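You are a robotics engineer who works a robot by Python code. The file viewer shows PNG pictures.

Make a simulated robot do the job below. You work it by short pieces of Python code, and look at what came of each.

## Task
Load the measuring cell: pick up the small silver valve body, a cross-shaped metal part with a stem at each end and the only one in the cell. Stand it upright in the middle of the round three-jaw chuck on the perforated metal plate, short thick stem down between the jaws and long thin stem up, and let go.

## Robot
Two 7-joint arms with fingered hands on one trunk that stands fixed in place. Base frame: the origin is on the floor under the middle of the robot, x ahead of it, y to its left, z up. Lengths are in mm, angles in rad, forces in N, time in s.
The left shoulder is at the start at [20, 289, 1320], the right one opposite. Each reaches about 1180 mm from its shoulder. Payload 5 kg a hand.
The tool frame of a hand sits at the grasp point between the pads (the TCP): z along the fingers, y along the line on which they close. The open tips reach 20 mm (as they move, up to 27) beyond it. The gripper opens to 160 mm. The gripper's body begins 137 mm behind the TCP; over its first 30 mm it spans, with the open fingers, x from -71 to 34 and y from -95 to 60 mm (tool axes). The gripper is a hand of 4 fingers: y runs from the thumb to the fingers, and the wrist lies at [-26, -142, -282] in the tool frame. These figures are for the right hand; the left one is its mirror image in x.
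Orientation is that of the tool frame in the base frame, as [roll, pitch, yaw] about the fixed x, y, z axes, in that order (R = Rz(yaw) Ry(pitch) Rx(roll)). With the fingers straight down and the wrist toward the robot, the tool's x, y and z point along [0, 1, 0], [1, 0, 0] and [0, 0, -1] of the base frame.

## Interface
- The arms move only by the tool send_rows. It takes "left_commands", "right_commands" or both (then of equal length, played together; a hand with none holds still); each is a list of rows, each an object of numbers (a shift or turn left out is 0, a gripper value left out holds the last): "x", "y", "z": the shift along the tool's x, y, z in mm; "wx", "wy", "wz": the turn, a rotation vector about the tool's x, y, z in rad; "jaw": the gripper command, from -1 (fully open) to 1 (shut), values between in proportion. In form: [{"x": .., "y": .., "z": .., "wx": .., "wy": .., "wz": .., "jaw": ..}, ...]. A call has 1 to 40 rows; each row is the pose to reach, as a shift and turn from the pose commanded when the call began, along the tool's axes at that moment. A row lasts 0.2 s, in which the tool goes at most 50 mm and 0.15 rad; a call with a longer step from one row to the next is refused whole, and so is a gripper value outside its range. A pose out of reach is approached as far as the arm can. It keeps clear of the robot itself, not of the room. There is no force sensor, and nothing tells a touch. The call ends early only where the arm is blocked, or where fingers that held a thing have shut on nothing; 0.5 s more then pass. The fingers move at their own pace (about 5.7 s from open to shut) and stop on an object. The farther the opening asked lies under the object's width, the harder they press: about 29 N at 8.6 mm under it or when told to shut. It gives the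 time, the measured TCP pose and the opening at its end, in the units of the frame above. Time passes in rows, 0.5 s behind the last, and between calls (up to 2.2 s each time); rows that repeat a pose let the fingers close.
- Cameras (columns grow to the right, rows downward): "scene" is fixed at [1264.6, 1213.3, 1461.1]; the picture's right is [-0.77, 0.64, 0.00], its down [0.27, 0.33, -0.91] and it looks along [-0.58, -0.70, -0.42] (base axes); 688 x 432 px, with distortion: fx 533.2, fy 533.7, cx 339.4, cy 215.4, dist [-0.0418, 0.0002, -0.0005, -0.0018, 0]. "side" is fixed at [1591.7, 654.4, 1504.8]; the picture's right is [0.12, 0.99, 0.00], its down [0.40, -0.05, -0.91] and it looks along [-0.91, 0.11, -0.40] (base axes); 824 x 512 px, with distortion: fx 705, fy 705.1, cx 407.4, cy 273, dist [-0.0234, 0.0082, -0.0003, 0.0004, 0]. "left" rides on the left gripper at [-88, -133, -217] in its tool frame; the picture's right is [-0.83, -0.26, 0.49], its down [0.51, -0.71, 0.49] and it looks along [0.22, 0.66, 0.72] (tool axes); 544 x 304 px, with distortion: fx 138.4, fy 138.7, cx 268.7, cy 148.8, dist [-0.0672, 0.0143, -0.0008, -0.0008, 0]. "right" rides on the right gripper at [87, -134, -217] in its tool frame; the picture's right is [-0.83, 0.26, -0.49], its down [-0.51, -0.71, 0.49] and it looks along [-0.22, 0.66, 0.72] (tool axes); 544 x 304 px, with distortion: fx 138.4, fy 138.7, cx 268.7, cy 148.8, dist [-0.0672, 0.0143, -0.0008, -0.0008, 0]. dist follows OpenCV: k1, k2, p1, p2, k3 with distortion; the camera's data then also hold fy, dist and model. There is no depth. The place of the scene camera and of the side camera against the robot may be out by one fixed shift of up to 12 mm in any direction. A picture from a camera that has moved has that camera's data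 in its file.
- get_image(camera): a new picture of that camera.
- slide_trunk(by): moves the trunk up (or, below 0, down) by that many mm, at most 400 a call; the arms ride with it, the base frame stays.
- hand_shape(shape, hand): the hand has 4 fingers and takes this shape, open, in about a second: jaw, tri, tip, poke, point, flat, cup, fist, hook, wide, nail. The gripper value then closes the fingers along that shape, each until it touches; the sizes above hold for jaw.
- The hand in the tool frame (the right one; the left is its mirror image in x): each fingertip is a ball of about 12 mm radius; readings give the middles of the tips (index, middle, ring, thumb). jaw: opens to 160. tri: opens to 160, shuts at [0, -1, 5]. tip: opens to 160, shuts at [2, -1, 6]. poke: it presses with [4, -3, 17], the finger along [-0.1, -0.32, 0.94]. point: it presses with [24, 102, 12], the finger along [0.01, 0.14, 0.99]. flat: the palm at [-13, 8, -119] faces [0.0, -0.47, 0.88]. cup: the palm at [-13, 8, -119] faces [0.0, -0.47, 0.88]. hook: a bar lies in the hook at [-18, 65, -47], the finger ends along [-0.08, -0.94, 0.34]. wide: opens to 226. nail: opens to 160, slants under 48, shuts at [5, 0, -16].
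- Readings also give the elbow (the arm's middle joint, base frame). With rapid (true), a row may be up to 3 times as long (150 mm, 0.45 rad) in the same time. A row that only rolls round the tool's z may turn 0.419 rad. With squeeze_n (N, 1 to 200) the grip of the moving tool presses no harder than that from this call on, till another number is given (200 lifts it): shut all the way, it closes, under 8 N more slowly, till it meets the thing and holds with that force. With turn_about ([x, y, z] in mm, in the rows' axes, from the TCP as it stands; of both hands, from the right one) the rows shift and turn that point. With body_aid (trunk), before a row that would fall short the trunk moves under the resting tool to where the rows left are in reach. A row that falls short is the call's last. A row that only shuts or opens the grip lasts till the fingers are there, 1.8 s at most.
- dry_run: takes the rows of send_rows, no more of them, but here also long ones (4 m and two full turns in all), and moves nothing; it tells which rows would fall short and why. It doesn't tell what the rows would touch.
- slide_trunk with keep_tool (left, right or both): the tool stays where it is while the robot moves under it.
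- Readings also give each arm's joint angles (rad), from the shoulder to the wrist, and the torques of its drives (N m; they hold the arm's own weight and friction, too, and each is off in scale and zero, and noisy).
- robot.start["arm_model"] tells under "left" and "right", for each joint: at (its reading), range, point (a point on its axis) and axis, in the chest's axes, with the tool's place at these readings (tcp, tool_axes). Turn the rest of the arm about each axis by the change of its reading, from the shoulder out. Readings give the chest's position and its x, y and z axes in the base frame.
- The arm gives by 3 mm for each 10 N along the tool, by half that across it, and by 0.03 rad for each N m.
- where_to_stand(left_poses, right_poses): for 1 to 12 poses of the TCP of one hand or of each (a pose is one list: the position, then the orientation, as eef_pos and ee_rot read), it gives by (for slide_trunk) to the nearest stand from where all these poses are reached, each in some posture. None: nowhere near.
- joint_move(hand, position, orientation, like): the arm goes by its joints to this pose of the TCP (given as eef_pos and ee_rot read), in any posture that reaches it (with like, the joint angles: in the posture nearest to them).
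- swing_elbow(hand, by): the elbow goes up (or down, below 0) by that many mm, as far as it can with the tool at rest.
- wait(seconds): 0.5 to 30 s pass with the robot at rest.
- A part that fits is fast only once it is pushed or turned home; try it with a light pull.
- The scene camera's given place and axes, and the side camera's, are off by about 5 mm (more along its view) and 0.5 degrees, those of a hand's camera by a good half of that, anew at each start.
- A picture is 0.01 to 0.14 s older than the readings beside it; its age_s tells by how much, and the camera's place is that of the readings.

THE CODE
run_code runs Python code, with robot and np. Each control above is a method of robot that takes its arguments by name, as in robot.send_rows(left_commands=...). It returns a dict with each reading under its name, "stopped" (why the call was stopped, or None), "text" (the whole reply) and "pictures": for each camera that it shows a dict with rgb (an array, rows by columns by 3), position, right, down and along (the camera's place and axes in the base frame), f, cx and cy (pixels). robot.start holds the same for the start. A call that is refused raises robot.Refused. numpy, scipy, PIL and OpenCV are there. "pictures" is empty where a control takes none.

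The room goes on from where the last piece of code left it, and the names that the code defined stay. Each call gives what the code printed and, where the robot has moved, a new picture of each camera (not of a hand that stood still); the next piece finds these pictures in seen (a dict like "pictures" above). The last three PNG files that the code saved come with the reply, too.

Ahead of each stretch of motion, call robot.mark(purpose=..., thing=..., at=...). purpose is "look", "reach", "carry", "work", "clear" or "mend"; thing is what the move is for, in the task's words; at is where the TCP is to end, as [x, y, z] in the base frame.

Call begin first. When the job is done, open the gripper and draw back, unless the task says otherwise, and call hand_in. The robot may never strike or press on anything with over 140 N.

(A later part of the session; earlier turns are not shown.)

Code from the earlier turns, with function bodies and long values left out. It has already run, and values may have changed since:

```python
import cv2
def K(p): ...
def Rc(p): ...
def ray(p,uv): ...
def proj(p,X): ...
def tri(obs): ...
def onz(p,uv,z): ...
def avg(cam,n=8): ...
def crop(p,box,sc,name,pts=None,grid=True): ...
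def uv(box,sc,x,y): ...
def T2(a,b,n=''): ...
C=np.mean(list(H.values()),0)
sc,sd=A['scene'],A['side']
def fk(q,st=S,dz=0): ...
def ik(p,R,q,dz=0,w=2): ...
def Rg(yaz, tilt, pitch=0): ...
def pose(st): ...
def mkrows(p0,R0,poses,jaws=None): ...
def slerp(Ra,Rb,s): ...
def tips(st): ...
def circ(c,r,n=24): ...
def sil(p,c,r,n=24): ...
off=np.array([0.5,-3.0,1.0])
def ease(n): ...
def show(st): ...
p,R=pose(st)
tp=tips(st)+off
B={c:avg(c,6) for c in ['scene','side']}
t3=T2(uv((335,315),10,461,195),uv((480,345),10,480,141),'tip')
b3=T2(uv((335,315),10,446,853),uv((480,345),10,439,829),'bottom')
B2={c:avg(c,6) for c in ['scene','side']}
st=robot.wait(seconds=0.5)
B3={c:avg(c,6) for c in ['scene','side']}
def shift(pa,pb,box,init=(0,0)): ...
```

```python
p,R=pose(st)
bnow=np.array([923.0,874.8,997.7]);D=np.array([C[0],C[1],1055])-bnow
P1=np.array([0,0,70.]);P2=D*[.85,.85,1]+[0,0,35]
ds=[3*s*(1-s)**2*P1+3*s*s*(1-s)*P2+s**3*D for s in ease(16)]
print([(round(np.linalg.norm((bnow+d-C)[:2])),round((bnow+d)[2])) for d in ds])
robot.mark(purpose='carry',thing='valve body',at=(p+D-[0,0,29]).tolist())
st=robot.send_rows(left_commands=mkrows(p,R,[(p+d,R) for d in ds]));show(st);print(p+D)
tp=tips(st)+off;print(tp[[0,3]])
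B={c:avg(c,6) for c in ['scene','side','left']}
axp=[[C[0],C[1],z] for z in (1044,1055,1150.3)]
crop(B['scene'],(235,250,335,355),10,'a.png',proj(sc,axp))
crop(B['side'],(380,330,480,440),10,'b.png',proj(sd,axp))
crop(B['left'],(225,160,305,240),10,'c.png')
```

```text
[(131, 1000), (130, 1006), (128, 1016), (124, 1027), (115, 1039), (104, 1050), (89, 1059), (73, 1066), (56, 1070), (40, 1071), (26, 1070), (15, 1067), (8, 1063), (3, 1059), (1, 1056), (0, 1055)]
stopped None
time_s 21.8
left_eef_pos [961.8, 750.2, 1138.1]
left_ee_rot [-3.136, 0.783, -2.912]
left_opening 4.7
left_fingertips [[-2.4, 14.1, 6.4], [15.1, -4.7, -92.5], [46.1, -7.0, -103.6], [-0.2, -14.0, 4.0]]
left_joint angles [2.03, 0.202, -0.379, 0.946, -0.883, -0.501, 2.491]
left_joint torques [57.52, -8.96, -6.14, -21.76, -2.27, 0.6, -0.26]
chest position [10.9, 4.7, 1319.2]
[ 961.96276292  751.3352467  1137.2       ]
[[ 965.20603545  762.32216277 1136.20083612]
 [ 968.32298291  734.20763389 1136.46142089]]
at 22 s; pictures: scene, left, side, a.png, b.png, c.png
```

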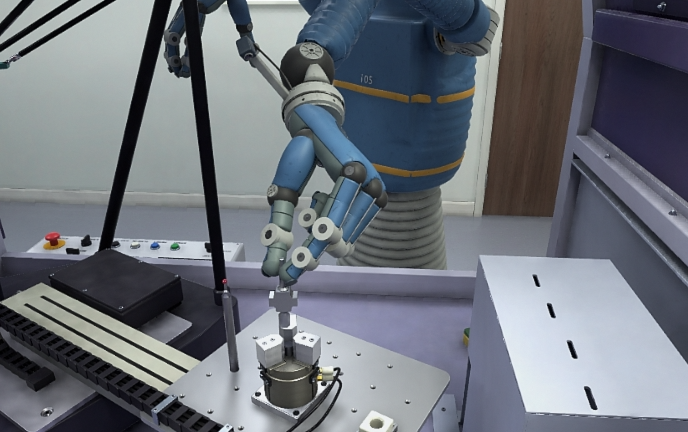

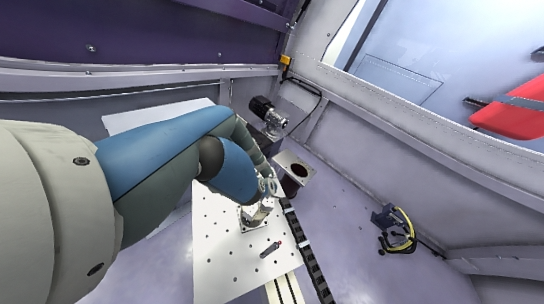

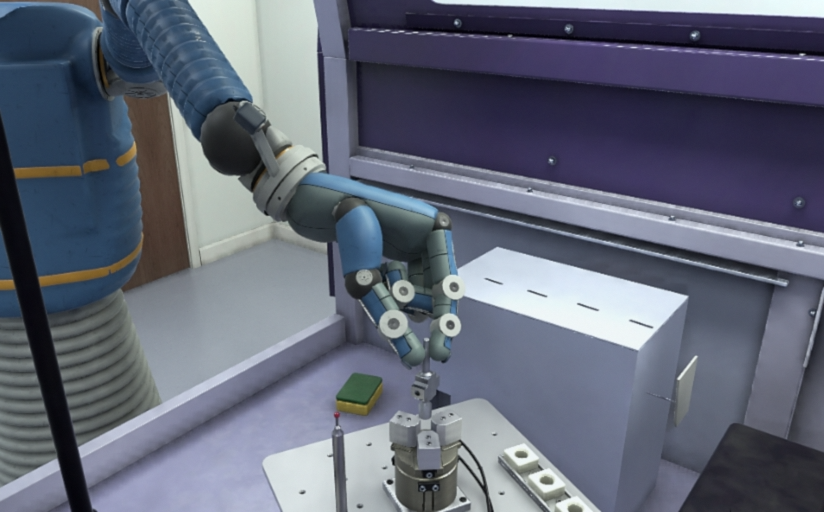

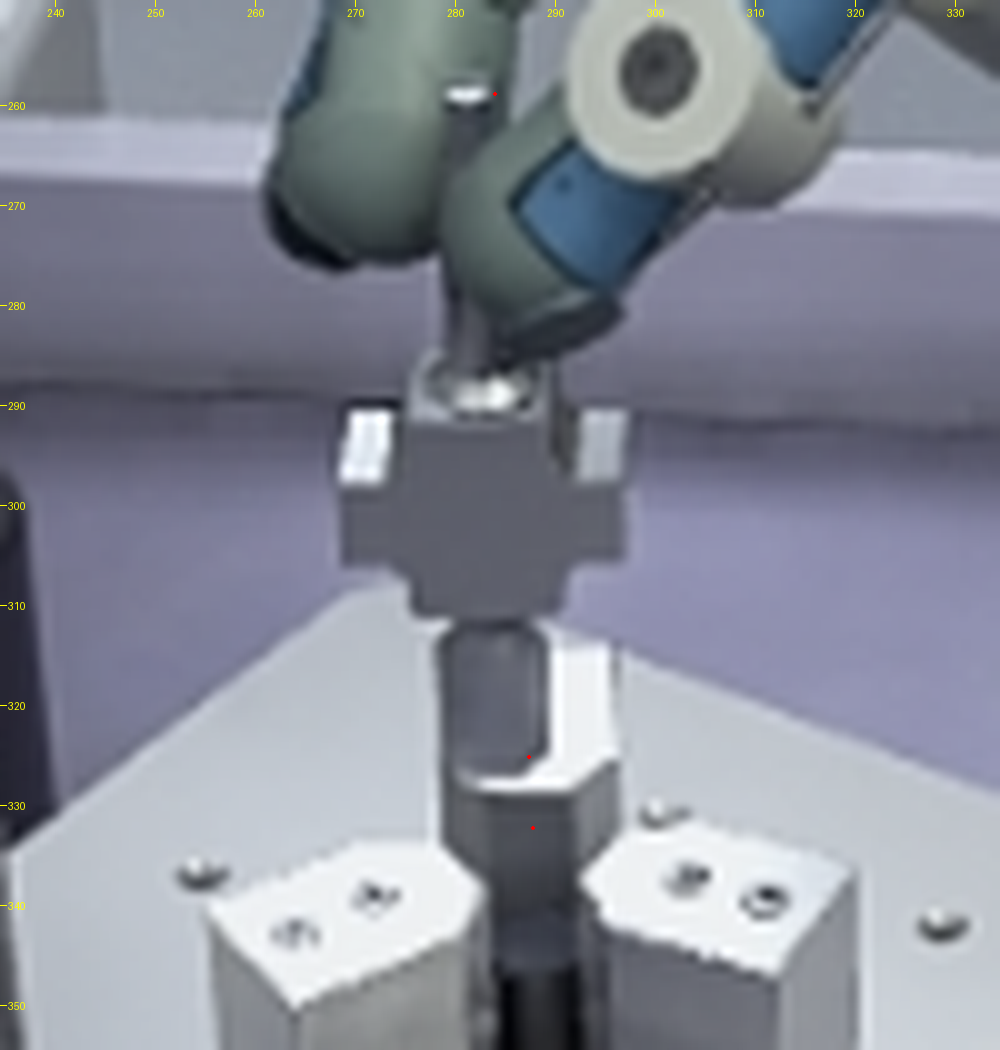

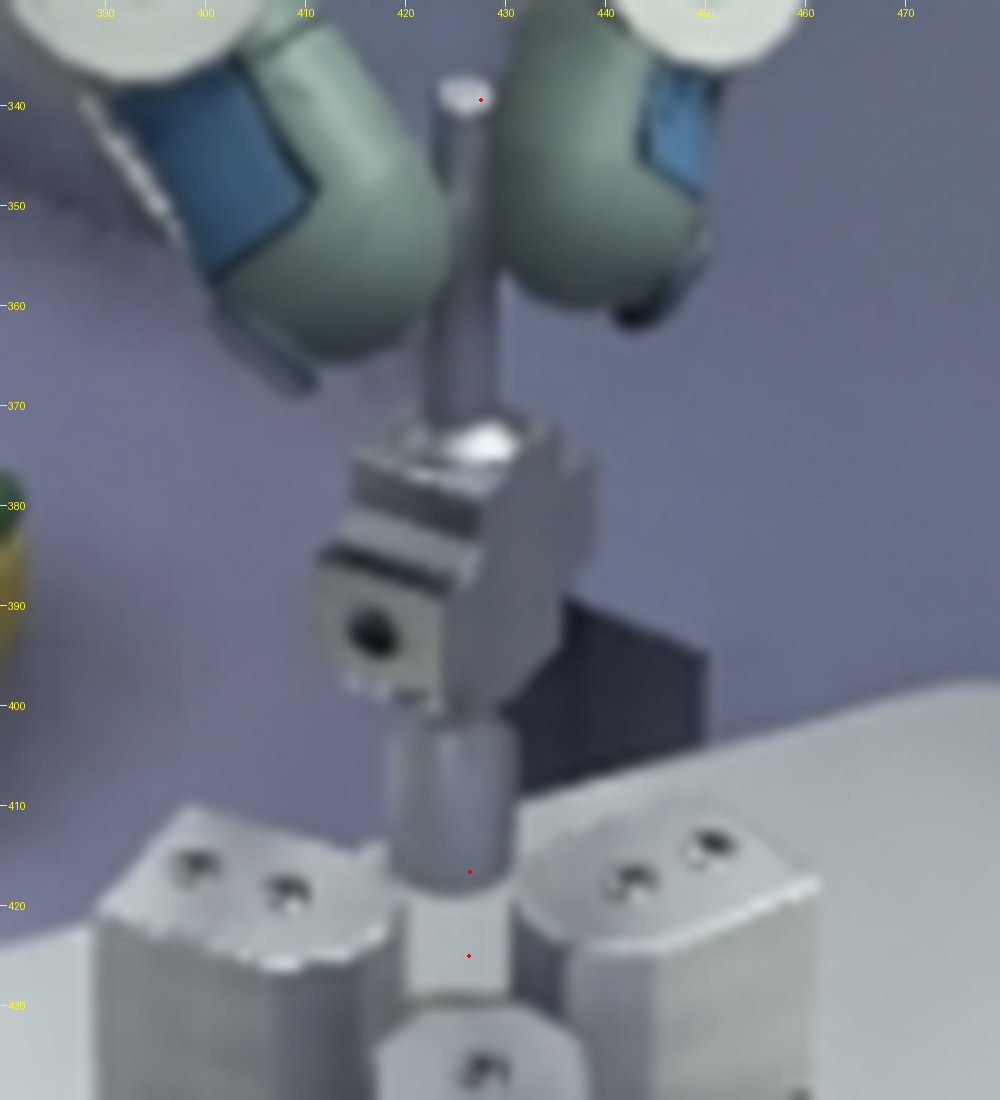

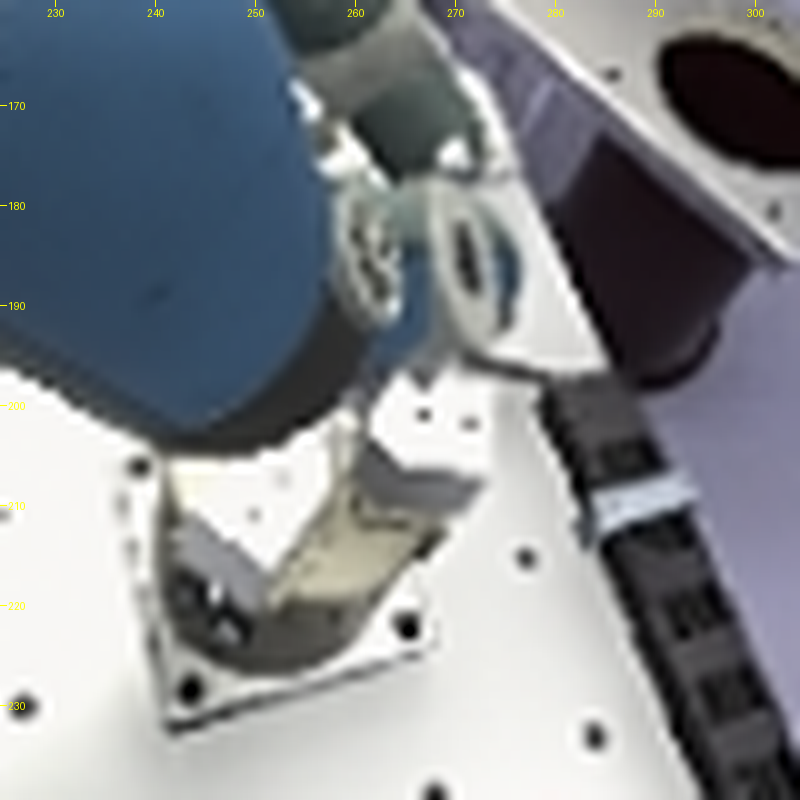

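```python
B2={c:avg(c,6) for c in ['scene','side']}
s1=shift(B['scene'],B2['scene'],(266,289,300,308));s2=shift(B['side'],B2['side'],(408,368,434,402));print(s1,s2)
t4=T2(uv((235,250),10,467,93)+s1[0],uv((380,330),10,466,95)+s2[0],'tip')
b4=T2(uv((235,250),10,495,748)+s1[0],uv((380,330),10,452,862)+s2[0],'bottom')
C2=T2((287.7,proj(sc,C)[0,1]),(426.05,proj(sd,C)[0,1]),'chuck')
crop(B2['scene'],(255,295,320,355),15,'a.png',proj(sc,np.r_[circ(b4,6.3,12),circ(C2,9.8,18)]))
crop(B2['side'],(393,385,458,445),15,'b.png',proj(sd,np.r_[circ(b4,6.3,12),circ(C2,9.8,18)]))
```

```text
(array([-0.,  0.]), 1.0) (array([0., 0.]), 1.0)
tip [ 968.7  749.6 1151.5] [0.8 0.8]
bottom [ 969.4  749.1 1057.8] [0.9 0.9]
chuck [ 966.   750.9 1044. ] [0.1 0.1]
at 22 s; pictures: a.png, b.png
```

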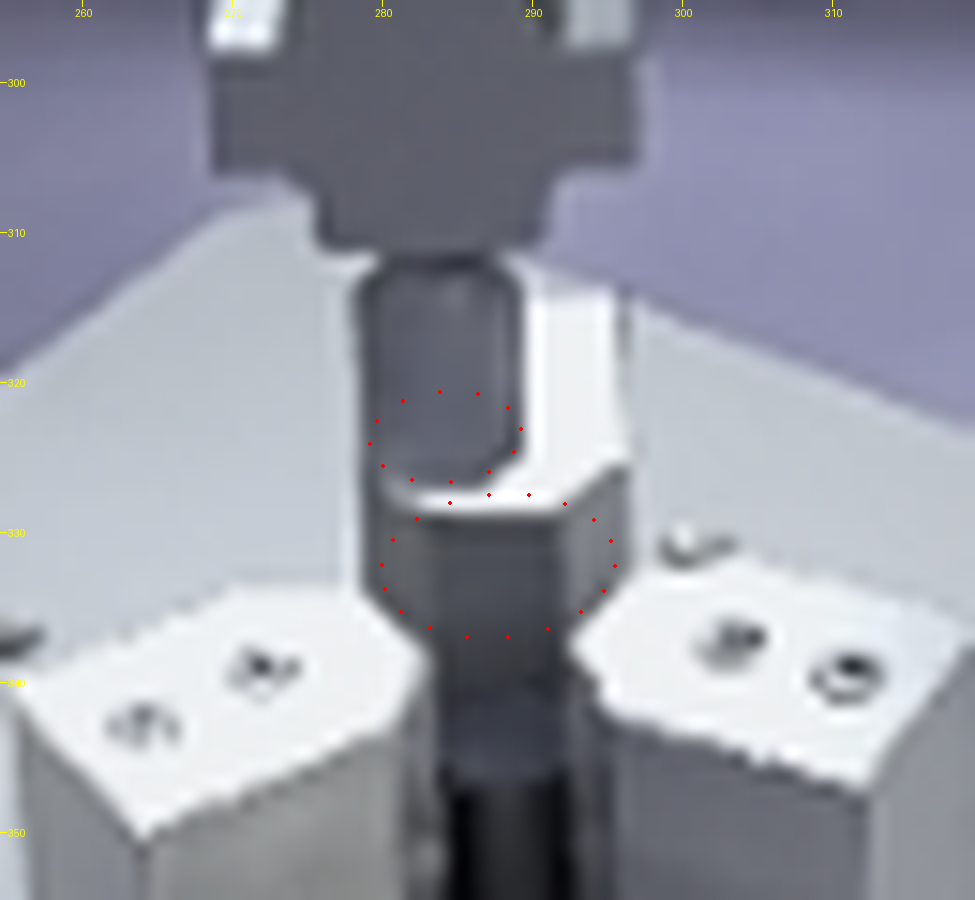

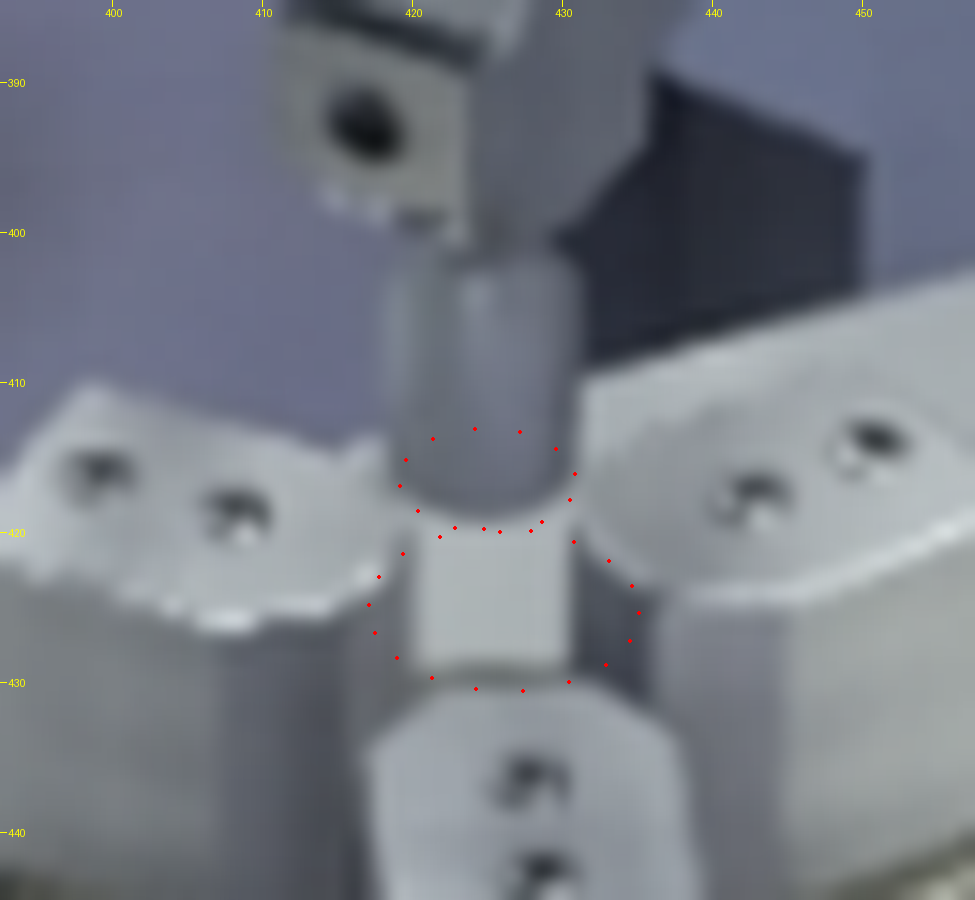

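```python
p,R=pose(st)
ds=[np.array([-3.3*a,1.7*a,-10.5*b]) for a,b in [(.3,.12),(.7,.4),(.95,.72),(1,.93),(1,1)]]
st=robot.send_rows(left_commands=mkrows(p,R,[(p+d,R) for d in ds]));show(st);print(p+ds[-1])
ref=np.array([969.1,749.3,1090.])
def track(Bn,guess):
    i1=proj(sc,ref+guess)[0]-proj(sc,ref)[0];i2=proj(sd,ref+guess)[0]-proj(sd,ref)[0]
    s1=shift(B2['scene'],Bn['scene'],(266,289,300,308),i1);s2=shift(B2['side'],Bn['side'],(409,370,432,400),i2)
    X,e=tri([(sc,proj(sc,ref)[0]+s1[0]),(sd,proj(sd,ref)[0]+s2[0])]);print('moved',(X-ref).round(1),np.round(e,1),s1[1],s2[1]);return X-ref
B3={c:avg(c,6) for c in ['scene','side']}
m=track(B3,ds[-1]);print(b4+m,t4+m)
axp=[[C2[0],C2[1],z] for z in (1044,(b4+m)[2],(t4+m)[2])]
crop(B3['scene'],(235,255,335,360),10,'a.png',proj(sc,axp))
crop(B3['side'],(380,335,480,445),10,'b.png',proj(sd,axp))
```

```text
stopped None
time_s 23.1
left_eef_pos [957.6, 753.5, 1125.7]
left_ee_rot [-3.136, 0.783, -2.912]
left_opening 4.7
left_fingertips [[-2.4, 14.1, 6.4], [15.1, -4.7, -92.5], [46.1, -7.0, -103.6], [-0.2, -14.0, 4.0]]
left_joint angles [2.021, 0.197, -0.396, 0.962, -0.885, -0.478, 2.513]
left_joint torques [57.66, -8.94, -7.58, -21.23, -2.34, 0.52, -0.19]
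chest position [10.9, 4.7, 1319.2]
[ 958.5  751.9 1127.6]
moved [ -3.6   2.1 -10.5] [0.2 0.2] 0.888 0.928
[ 965.78896931  751.18513355 1047.28518863] [ 965.12481231  751.68524067 1141.02685303]
at 23 s; pictures: scene, left, side, a.png, b.png
```

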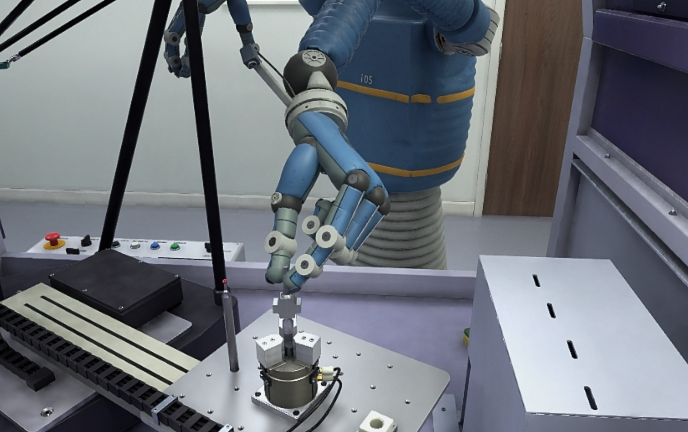

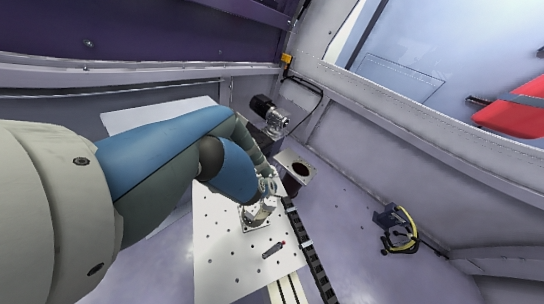

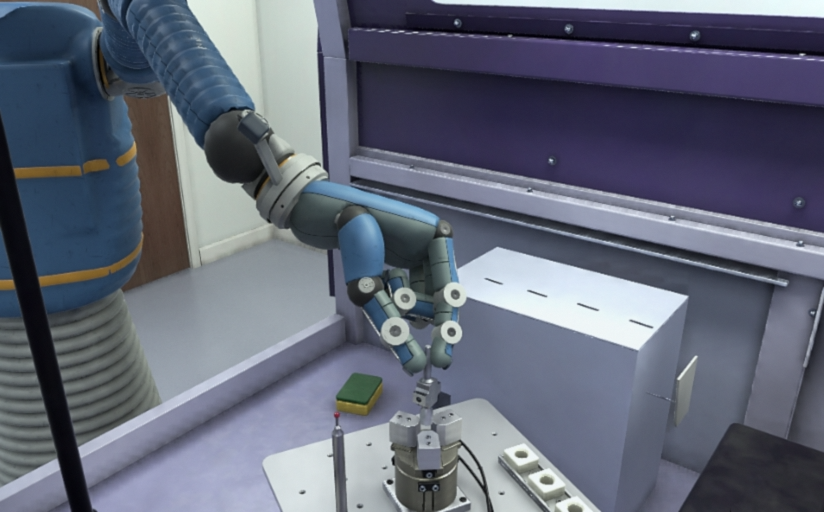

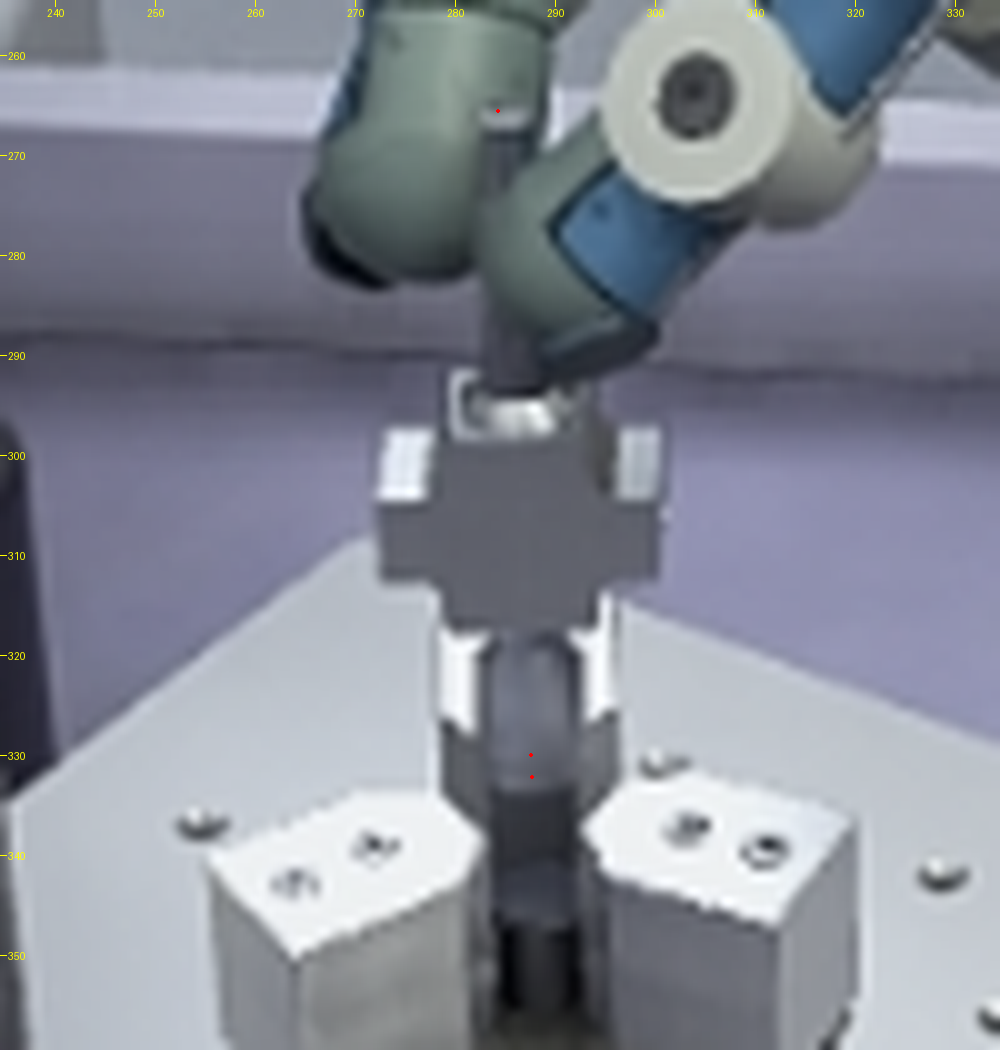

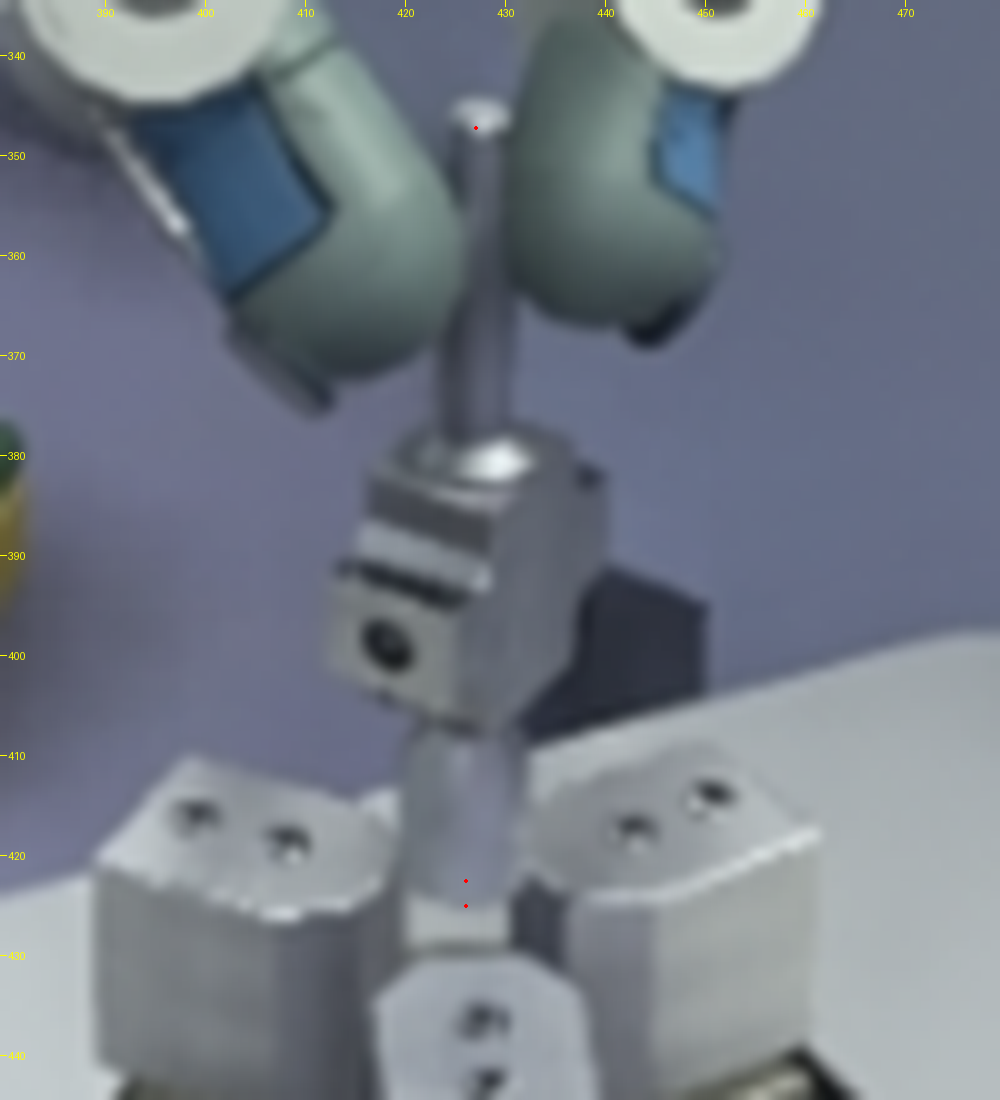

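```python
p,R=pose(st)
D=np.array([0.3,-0.3,-22.0])
st=robot.send_rows(left_commands=mkrows(p,R,[(p+D*s,R) for s in ease(9)]));show(st);print(p+D)
B4={c:avg(c,6) for c in ['scene','side']}
m2=track(B4,m+D);print(b4+m2,t4+m2)
fr=np.array([966,735,1150.])
a1=shift(B3['scene'],B4['scene'],(262,230,290,255),proj(sc,fr+D)[0]-proj(sc,fr)[0]);a2=shift(B3['side'],B4['side'],(382,318,420,362),proj(sd,fr+D)[0]-proj(sd,fr)[0])
print('thumb moved',tri([(sc,proj(sc,fr)[0]+a1[0]),(sd,proj(sd,fr)[0]+a2[0])])[0]-fr)
axp=[[C2[0],C2[1],z] for z in (1044,1026,(t4+m2)[2])]
crop(B4['scene'],(235,260,335,365),10,'a.png',proj(sc,axp))
crop(B4['side'],(380,345,480,455),10,'b.png',proj(sd,axp))
```

```text
stopped None
time_s 25.3
left_eef_pos [958.6, 752.8, 1106.7]
left_ee_rot [-3.136, 0.787, -2.91]
left_opening 4.7
left_fingertips [[-2.4, 14.1, 6.4], [15.1, -4.7, -92.5], [46.1, -7.0, -103.6], [-0.9, -13.6, 4.2]]
left_joint angles [1.988, 0.194, -0.403, 0.955, -0.901, -0.463, 2.553]
left_joint torques [54.47, -6.68, -6.14, -18.26, -1.95, -0.09, -0.46]
chest position [10.4, 4.2, 1319.1]
[ 957.9  753.2 1103.7]
Traceback (most recent call last):
  File "code20", line 6, in <module>
    m2=track(B4,m+D);print(b4+m2,t4+m2)
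  File "code19", line 8, in track
    s1=shift(B2['scene'],Bn['scene'],(266,289,300,308),i1);s2=shift(B2['side'],Bn['side'],(409,370,432,400),i2)
                                                              ~~~~~^^^^^^^^^^^^^^^^^^^^^^^^^^^^^^^^^^^^^^^^^^^^
  File "code16", line 7, in shift
    c,W=cv2.findTransformECC(a,b,W,cv2.MOTION_TRANSLATION,(3,200,1e-6),None,1)
        ~~~~~~~~~~~~~~~~~~~~^^^^^^^^^^^^^^^^^^^^^^^^^^^^^^^^^^^^^^^^^^^^^^^^^^
cv2.error: OpenCV(4.12.0) /io/opencv/modules/video/src/ecc.cpp:589: error: (-7:Iterations do not converge) The algorithm stopped before its convergence. The correlation is going to be minimized. Images may be uncorrelated or non-overlapped in function 'findTransformECC'
at 25 s; pictures: scene, left, side
```

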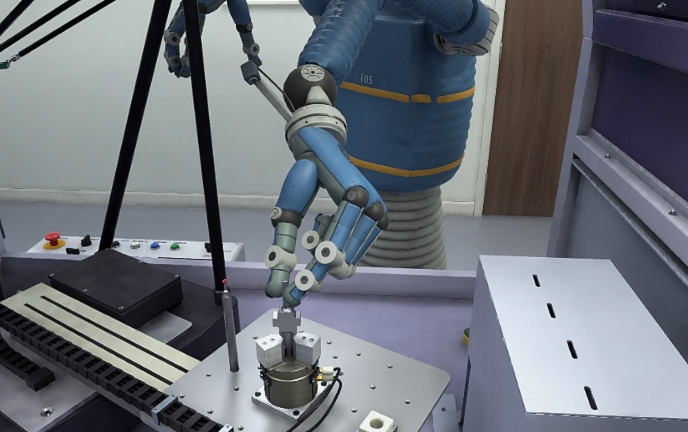

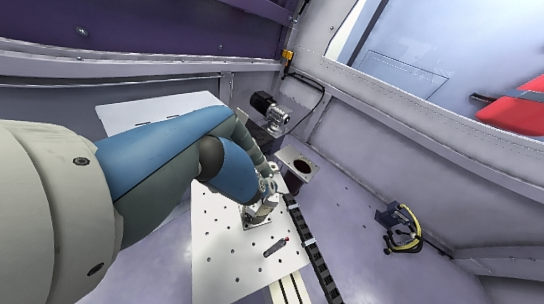

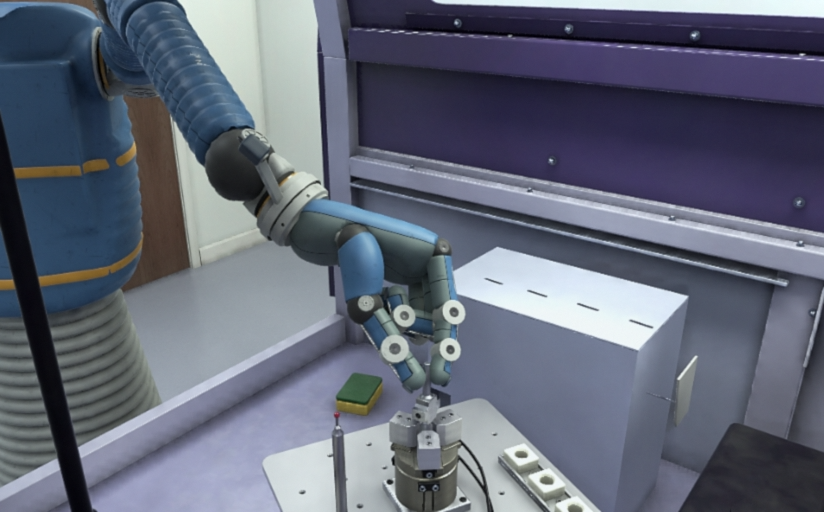

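```python
axp=[[C2[0],C2[1],z] for z in (1044,1026,1120.3)]
crop(B4['scene'],(235,260,335,365),10,'a.png',proj(sc,axp))
crop(B4['side'],(380,345,480,455),10,'b.png',proj(sd,axp))
```

```text
at 25 s; pictures: a.png, b.png
```

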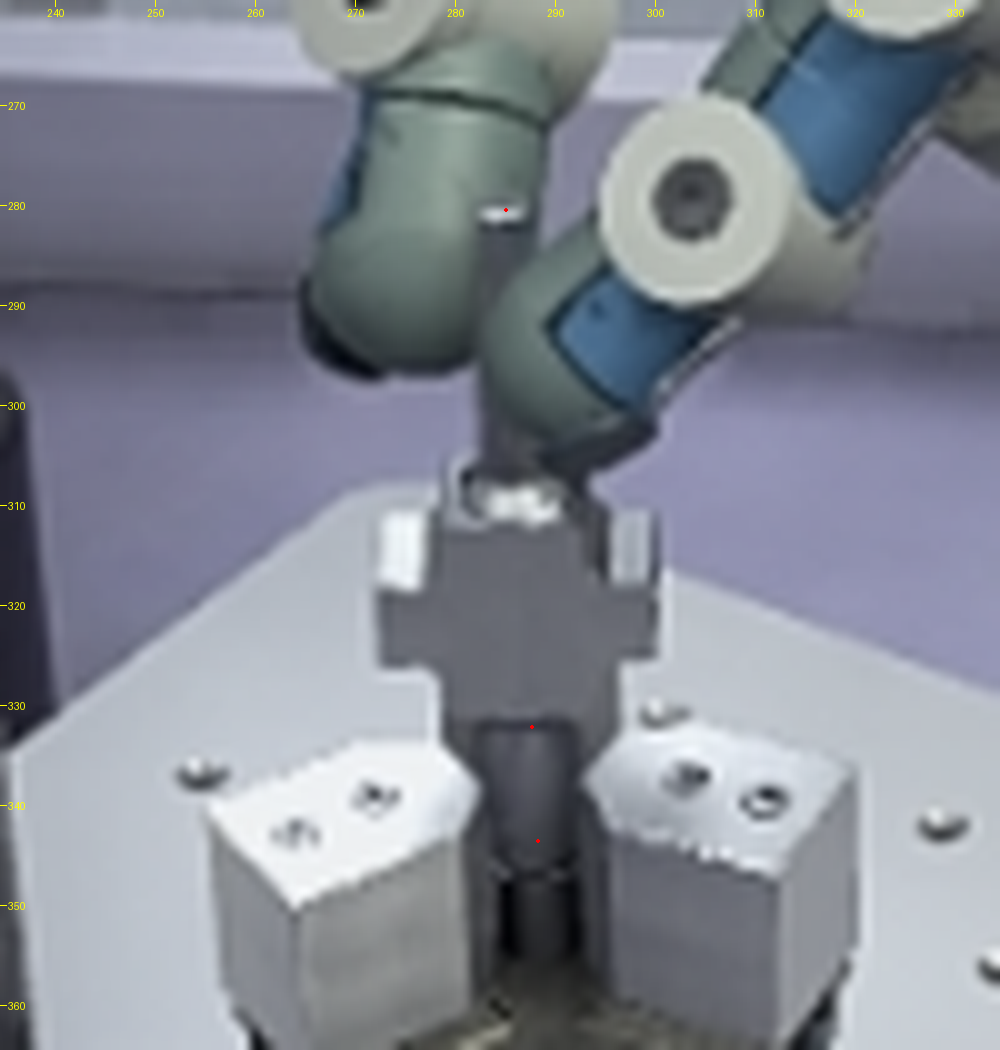

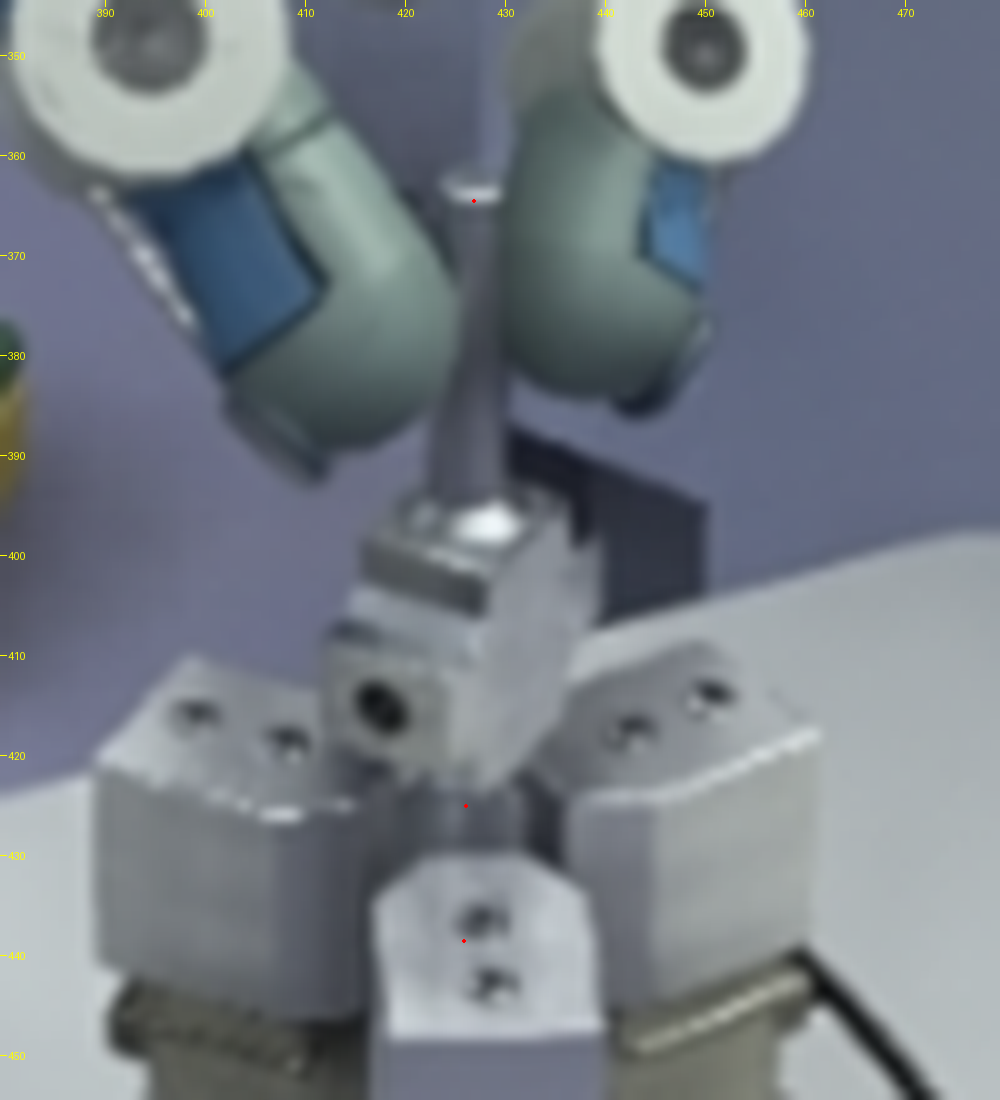

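```python
p,R=pose(st)
D=-R[:,2]*150+np.array([0,0,20.])
robot.mark(purpose='clear',thing='valve body',at=(p+D).tolist())
ss=ease(11)
ps=[(p,R)]+[(p+2*s*(1-s)*np.array([-15,-3.5,55.])+s*s*D,R) for s in ss]
rows=mkrows(p,R,ps,[0.55]+[0.3]*11);rows[0]={'jaw':0.55}
print(robot.dry_run(left_commands=rows)['text'])
st=robot.send_rows(left_commands=rows[:1]);show(st)
if st['left_opening']>25:
    st=robot.send_rows(left_commands=rows[1:]);show(st)
B5={c:avg(c,6) for c in ['scene','side','left']}
crop(B5['scene'],(235,260,335,365),10,'a.png',proj(sc,axp))
crop(B5['side'],(380,345,480,455),10,'b.png',proj(sd,axp))
crop(B5['left'],(235,130,325,220),10,'c.png')
```

```text
every row is in reach
left fingertips at the last pose, as now bent (base frame): [[858.0, 745.0, 1228.0], [782.0, 709.0, 1285.0], [753.0, 700.0, 1271.0], [861.0, 717.0, 1229.0]]
stopped None
time_s 26.9
left_eef_pos [957.9, 753.2, 1105.5]
left_ee_rot [-3.135, 0.782, -2.91]
left_opening 38.1
left_fingertips [[-1.6, 30.0, 6.2], [15.9, -4.0, -74.8], [45.0, -11.0, -86.6], [0.4, -31.5, 4.6]]
left_joint angles [1.986, 0.194, -0.401, 0.956, -0.901, -0.463, 2.553]
left_joint torques [58.19, -8.43, -7.43, -20.47, -2.25, 0.28, -0.25]
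chest position [10.8, 4.6, 1319.1]
stopped None
time_s 30.5
left_eef_pos [854.9, 729.7, 1230.8]
left_ee_rot [-3.136, 0.783, -2.911]
left_opening 55.5
left_fingertips [[-1.4, 39.5, 5.7], [16.9, -4.8, -73.7], [45.0, -11.0, -86.6], [0.2, -41.7, 4.2]]
left_joint angles [2.347, 0.061, -0.518, 1.422, -0.969, -0.346, 2.616]
left_joint torques [49.75, -12.38, -9.21, -19.6, -1.72, 0.01, -0.21]
chest position [10.2, 4.1, 1320.5]
at 30 s; pictures: scene, left, side, a.png, b.png, c.png
```

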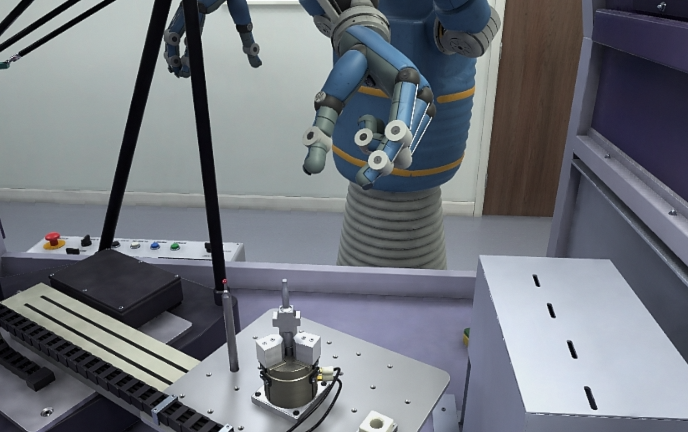

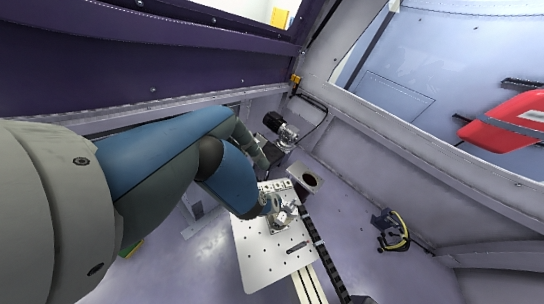

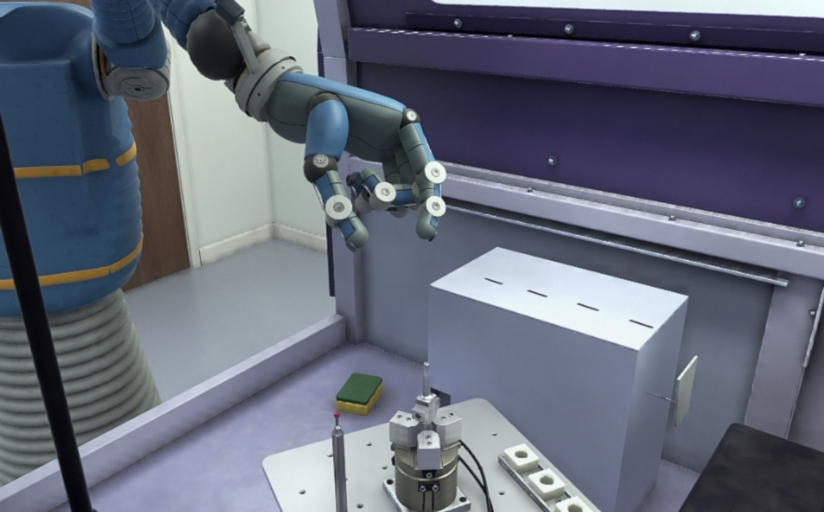

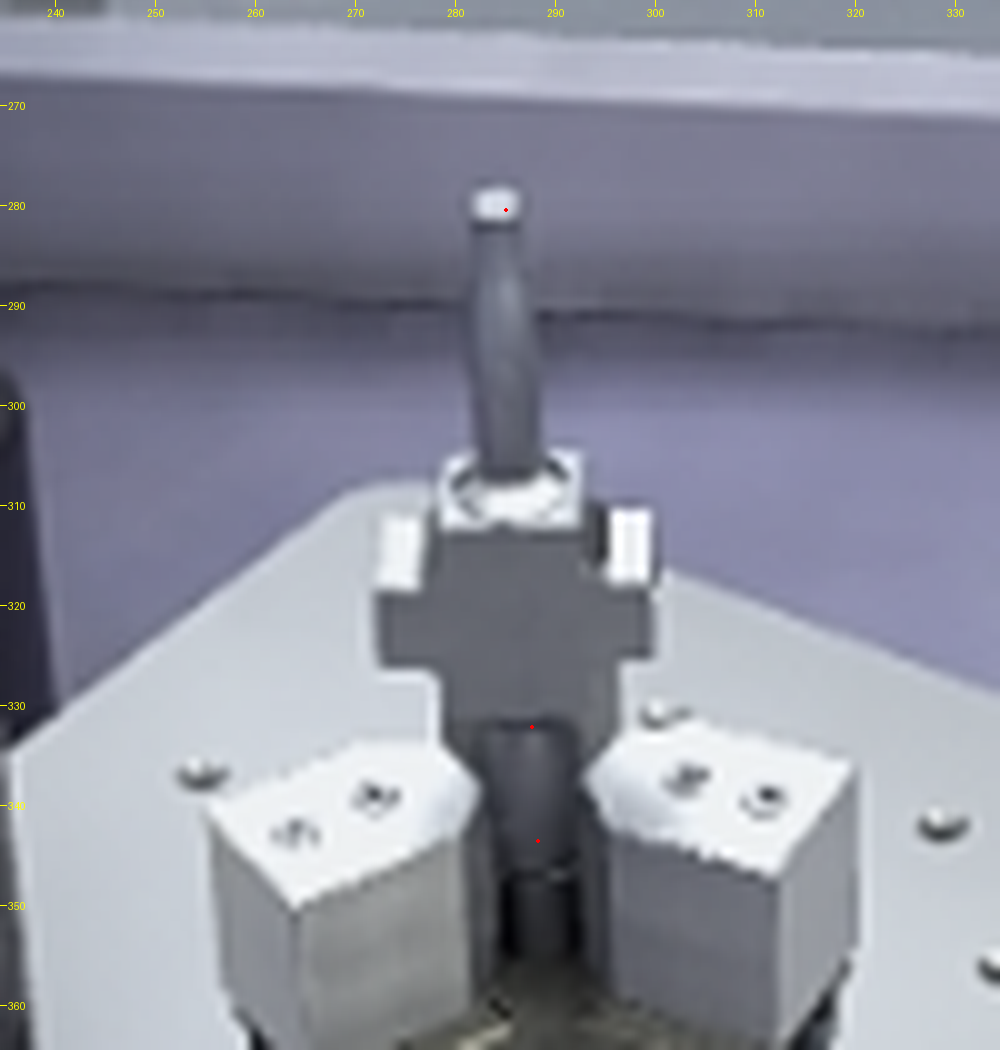

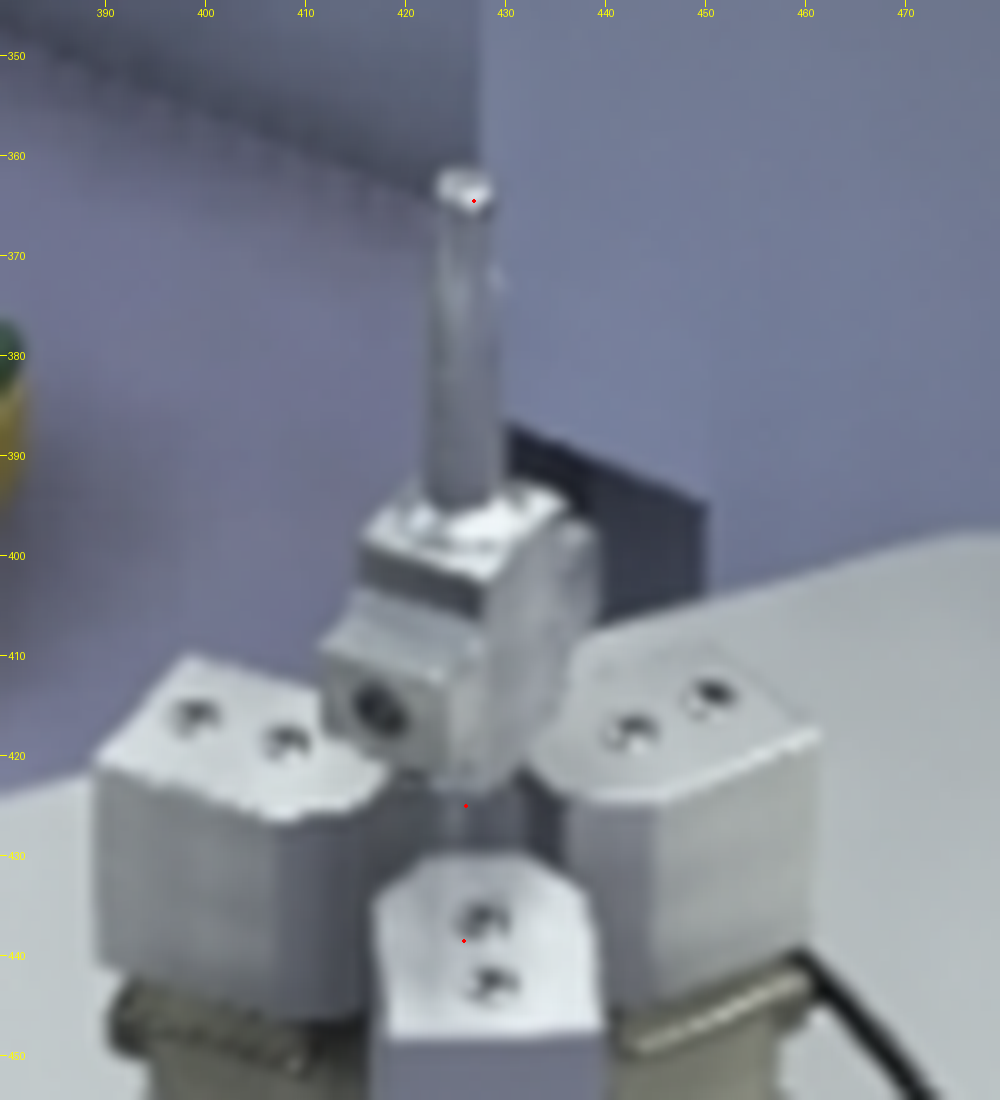

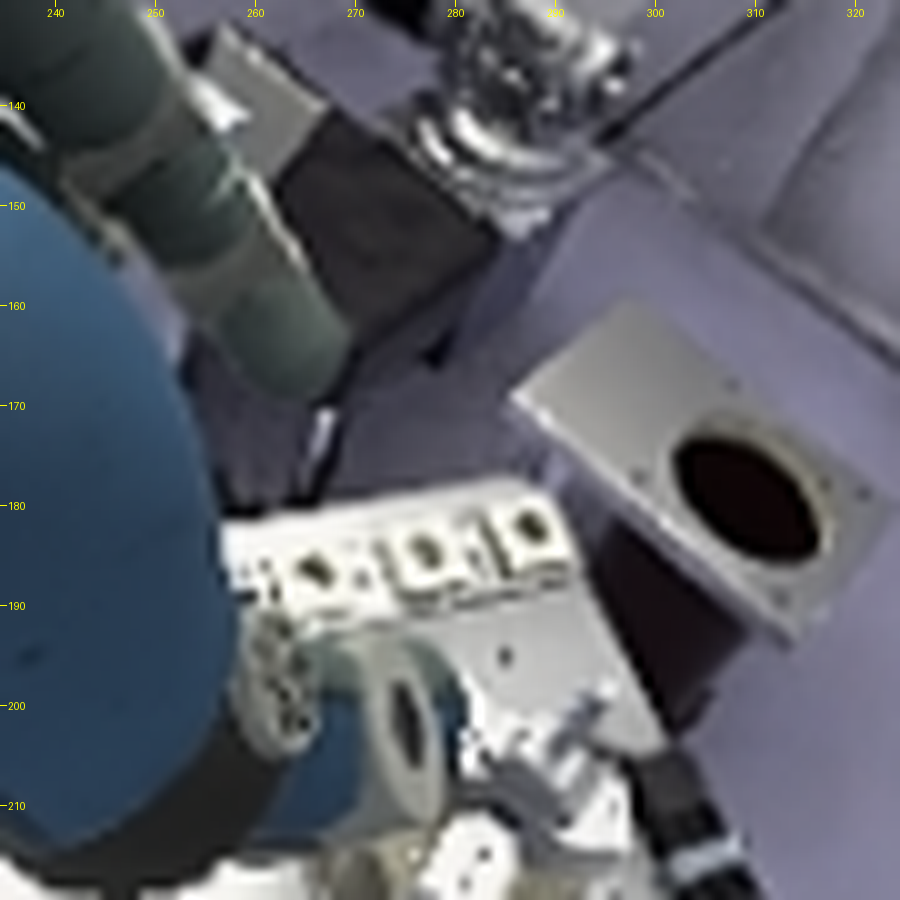

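Request:
hand_in()

```text
Handed in.
```

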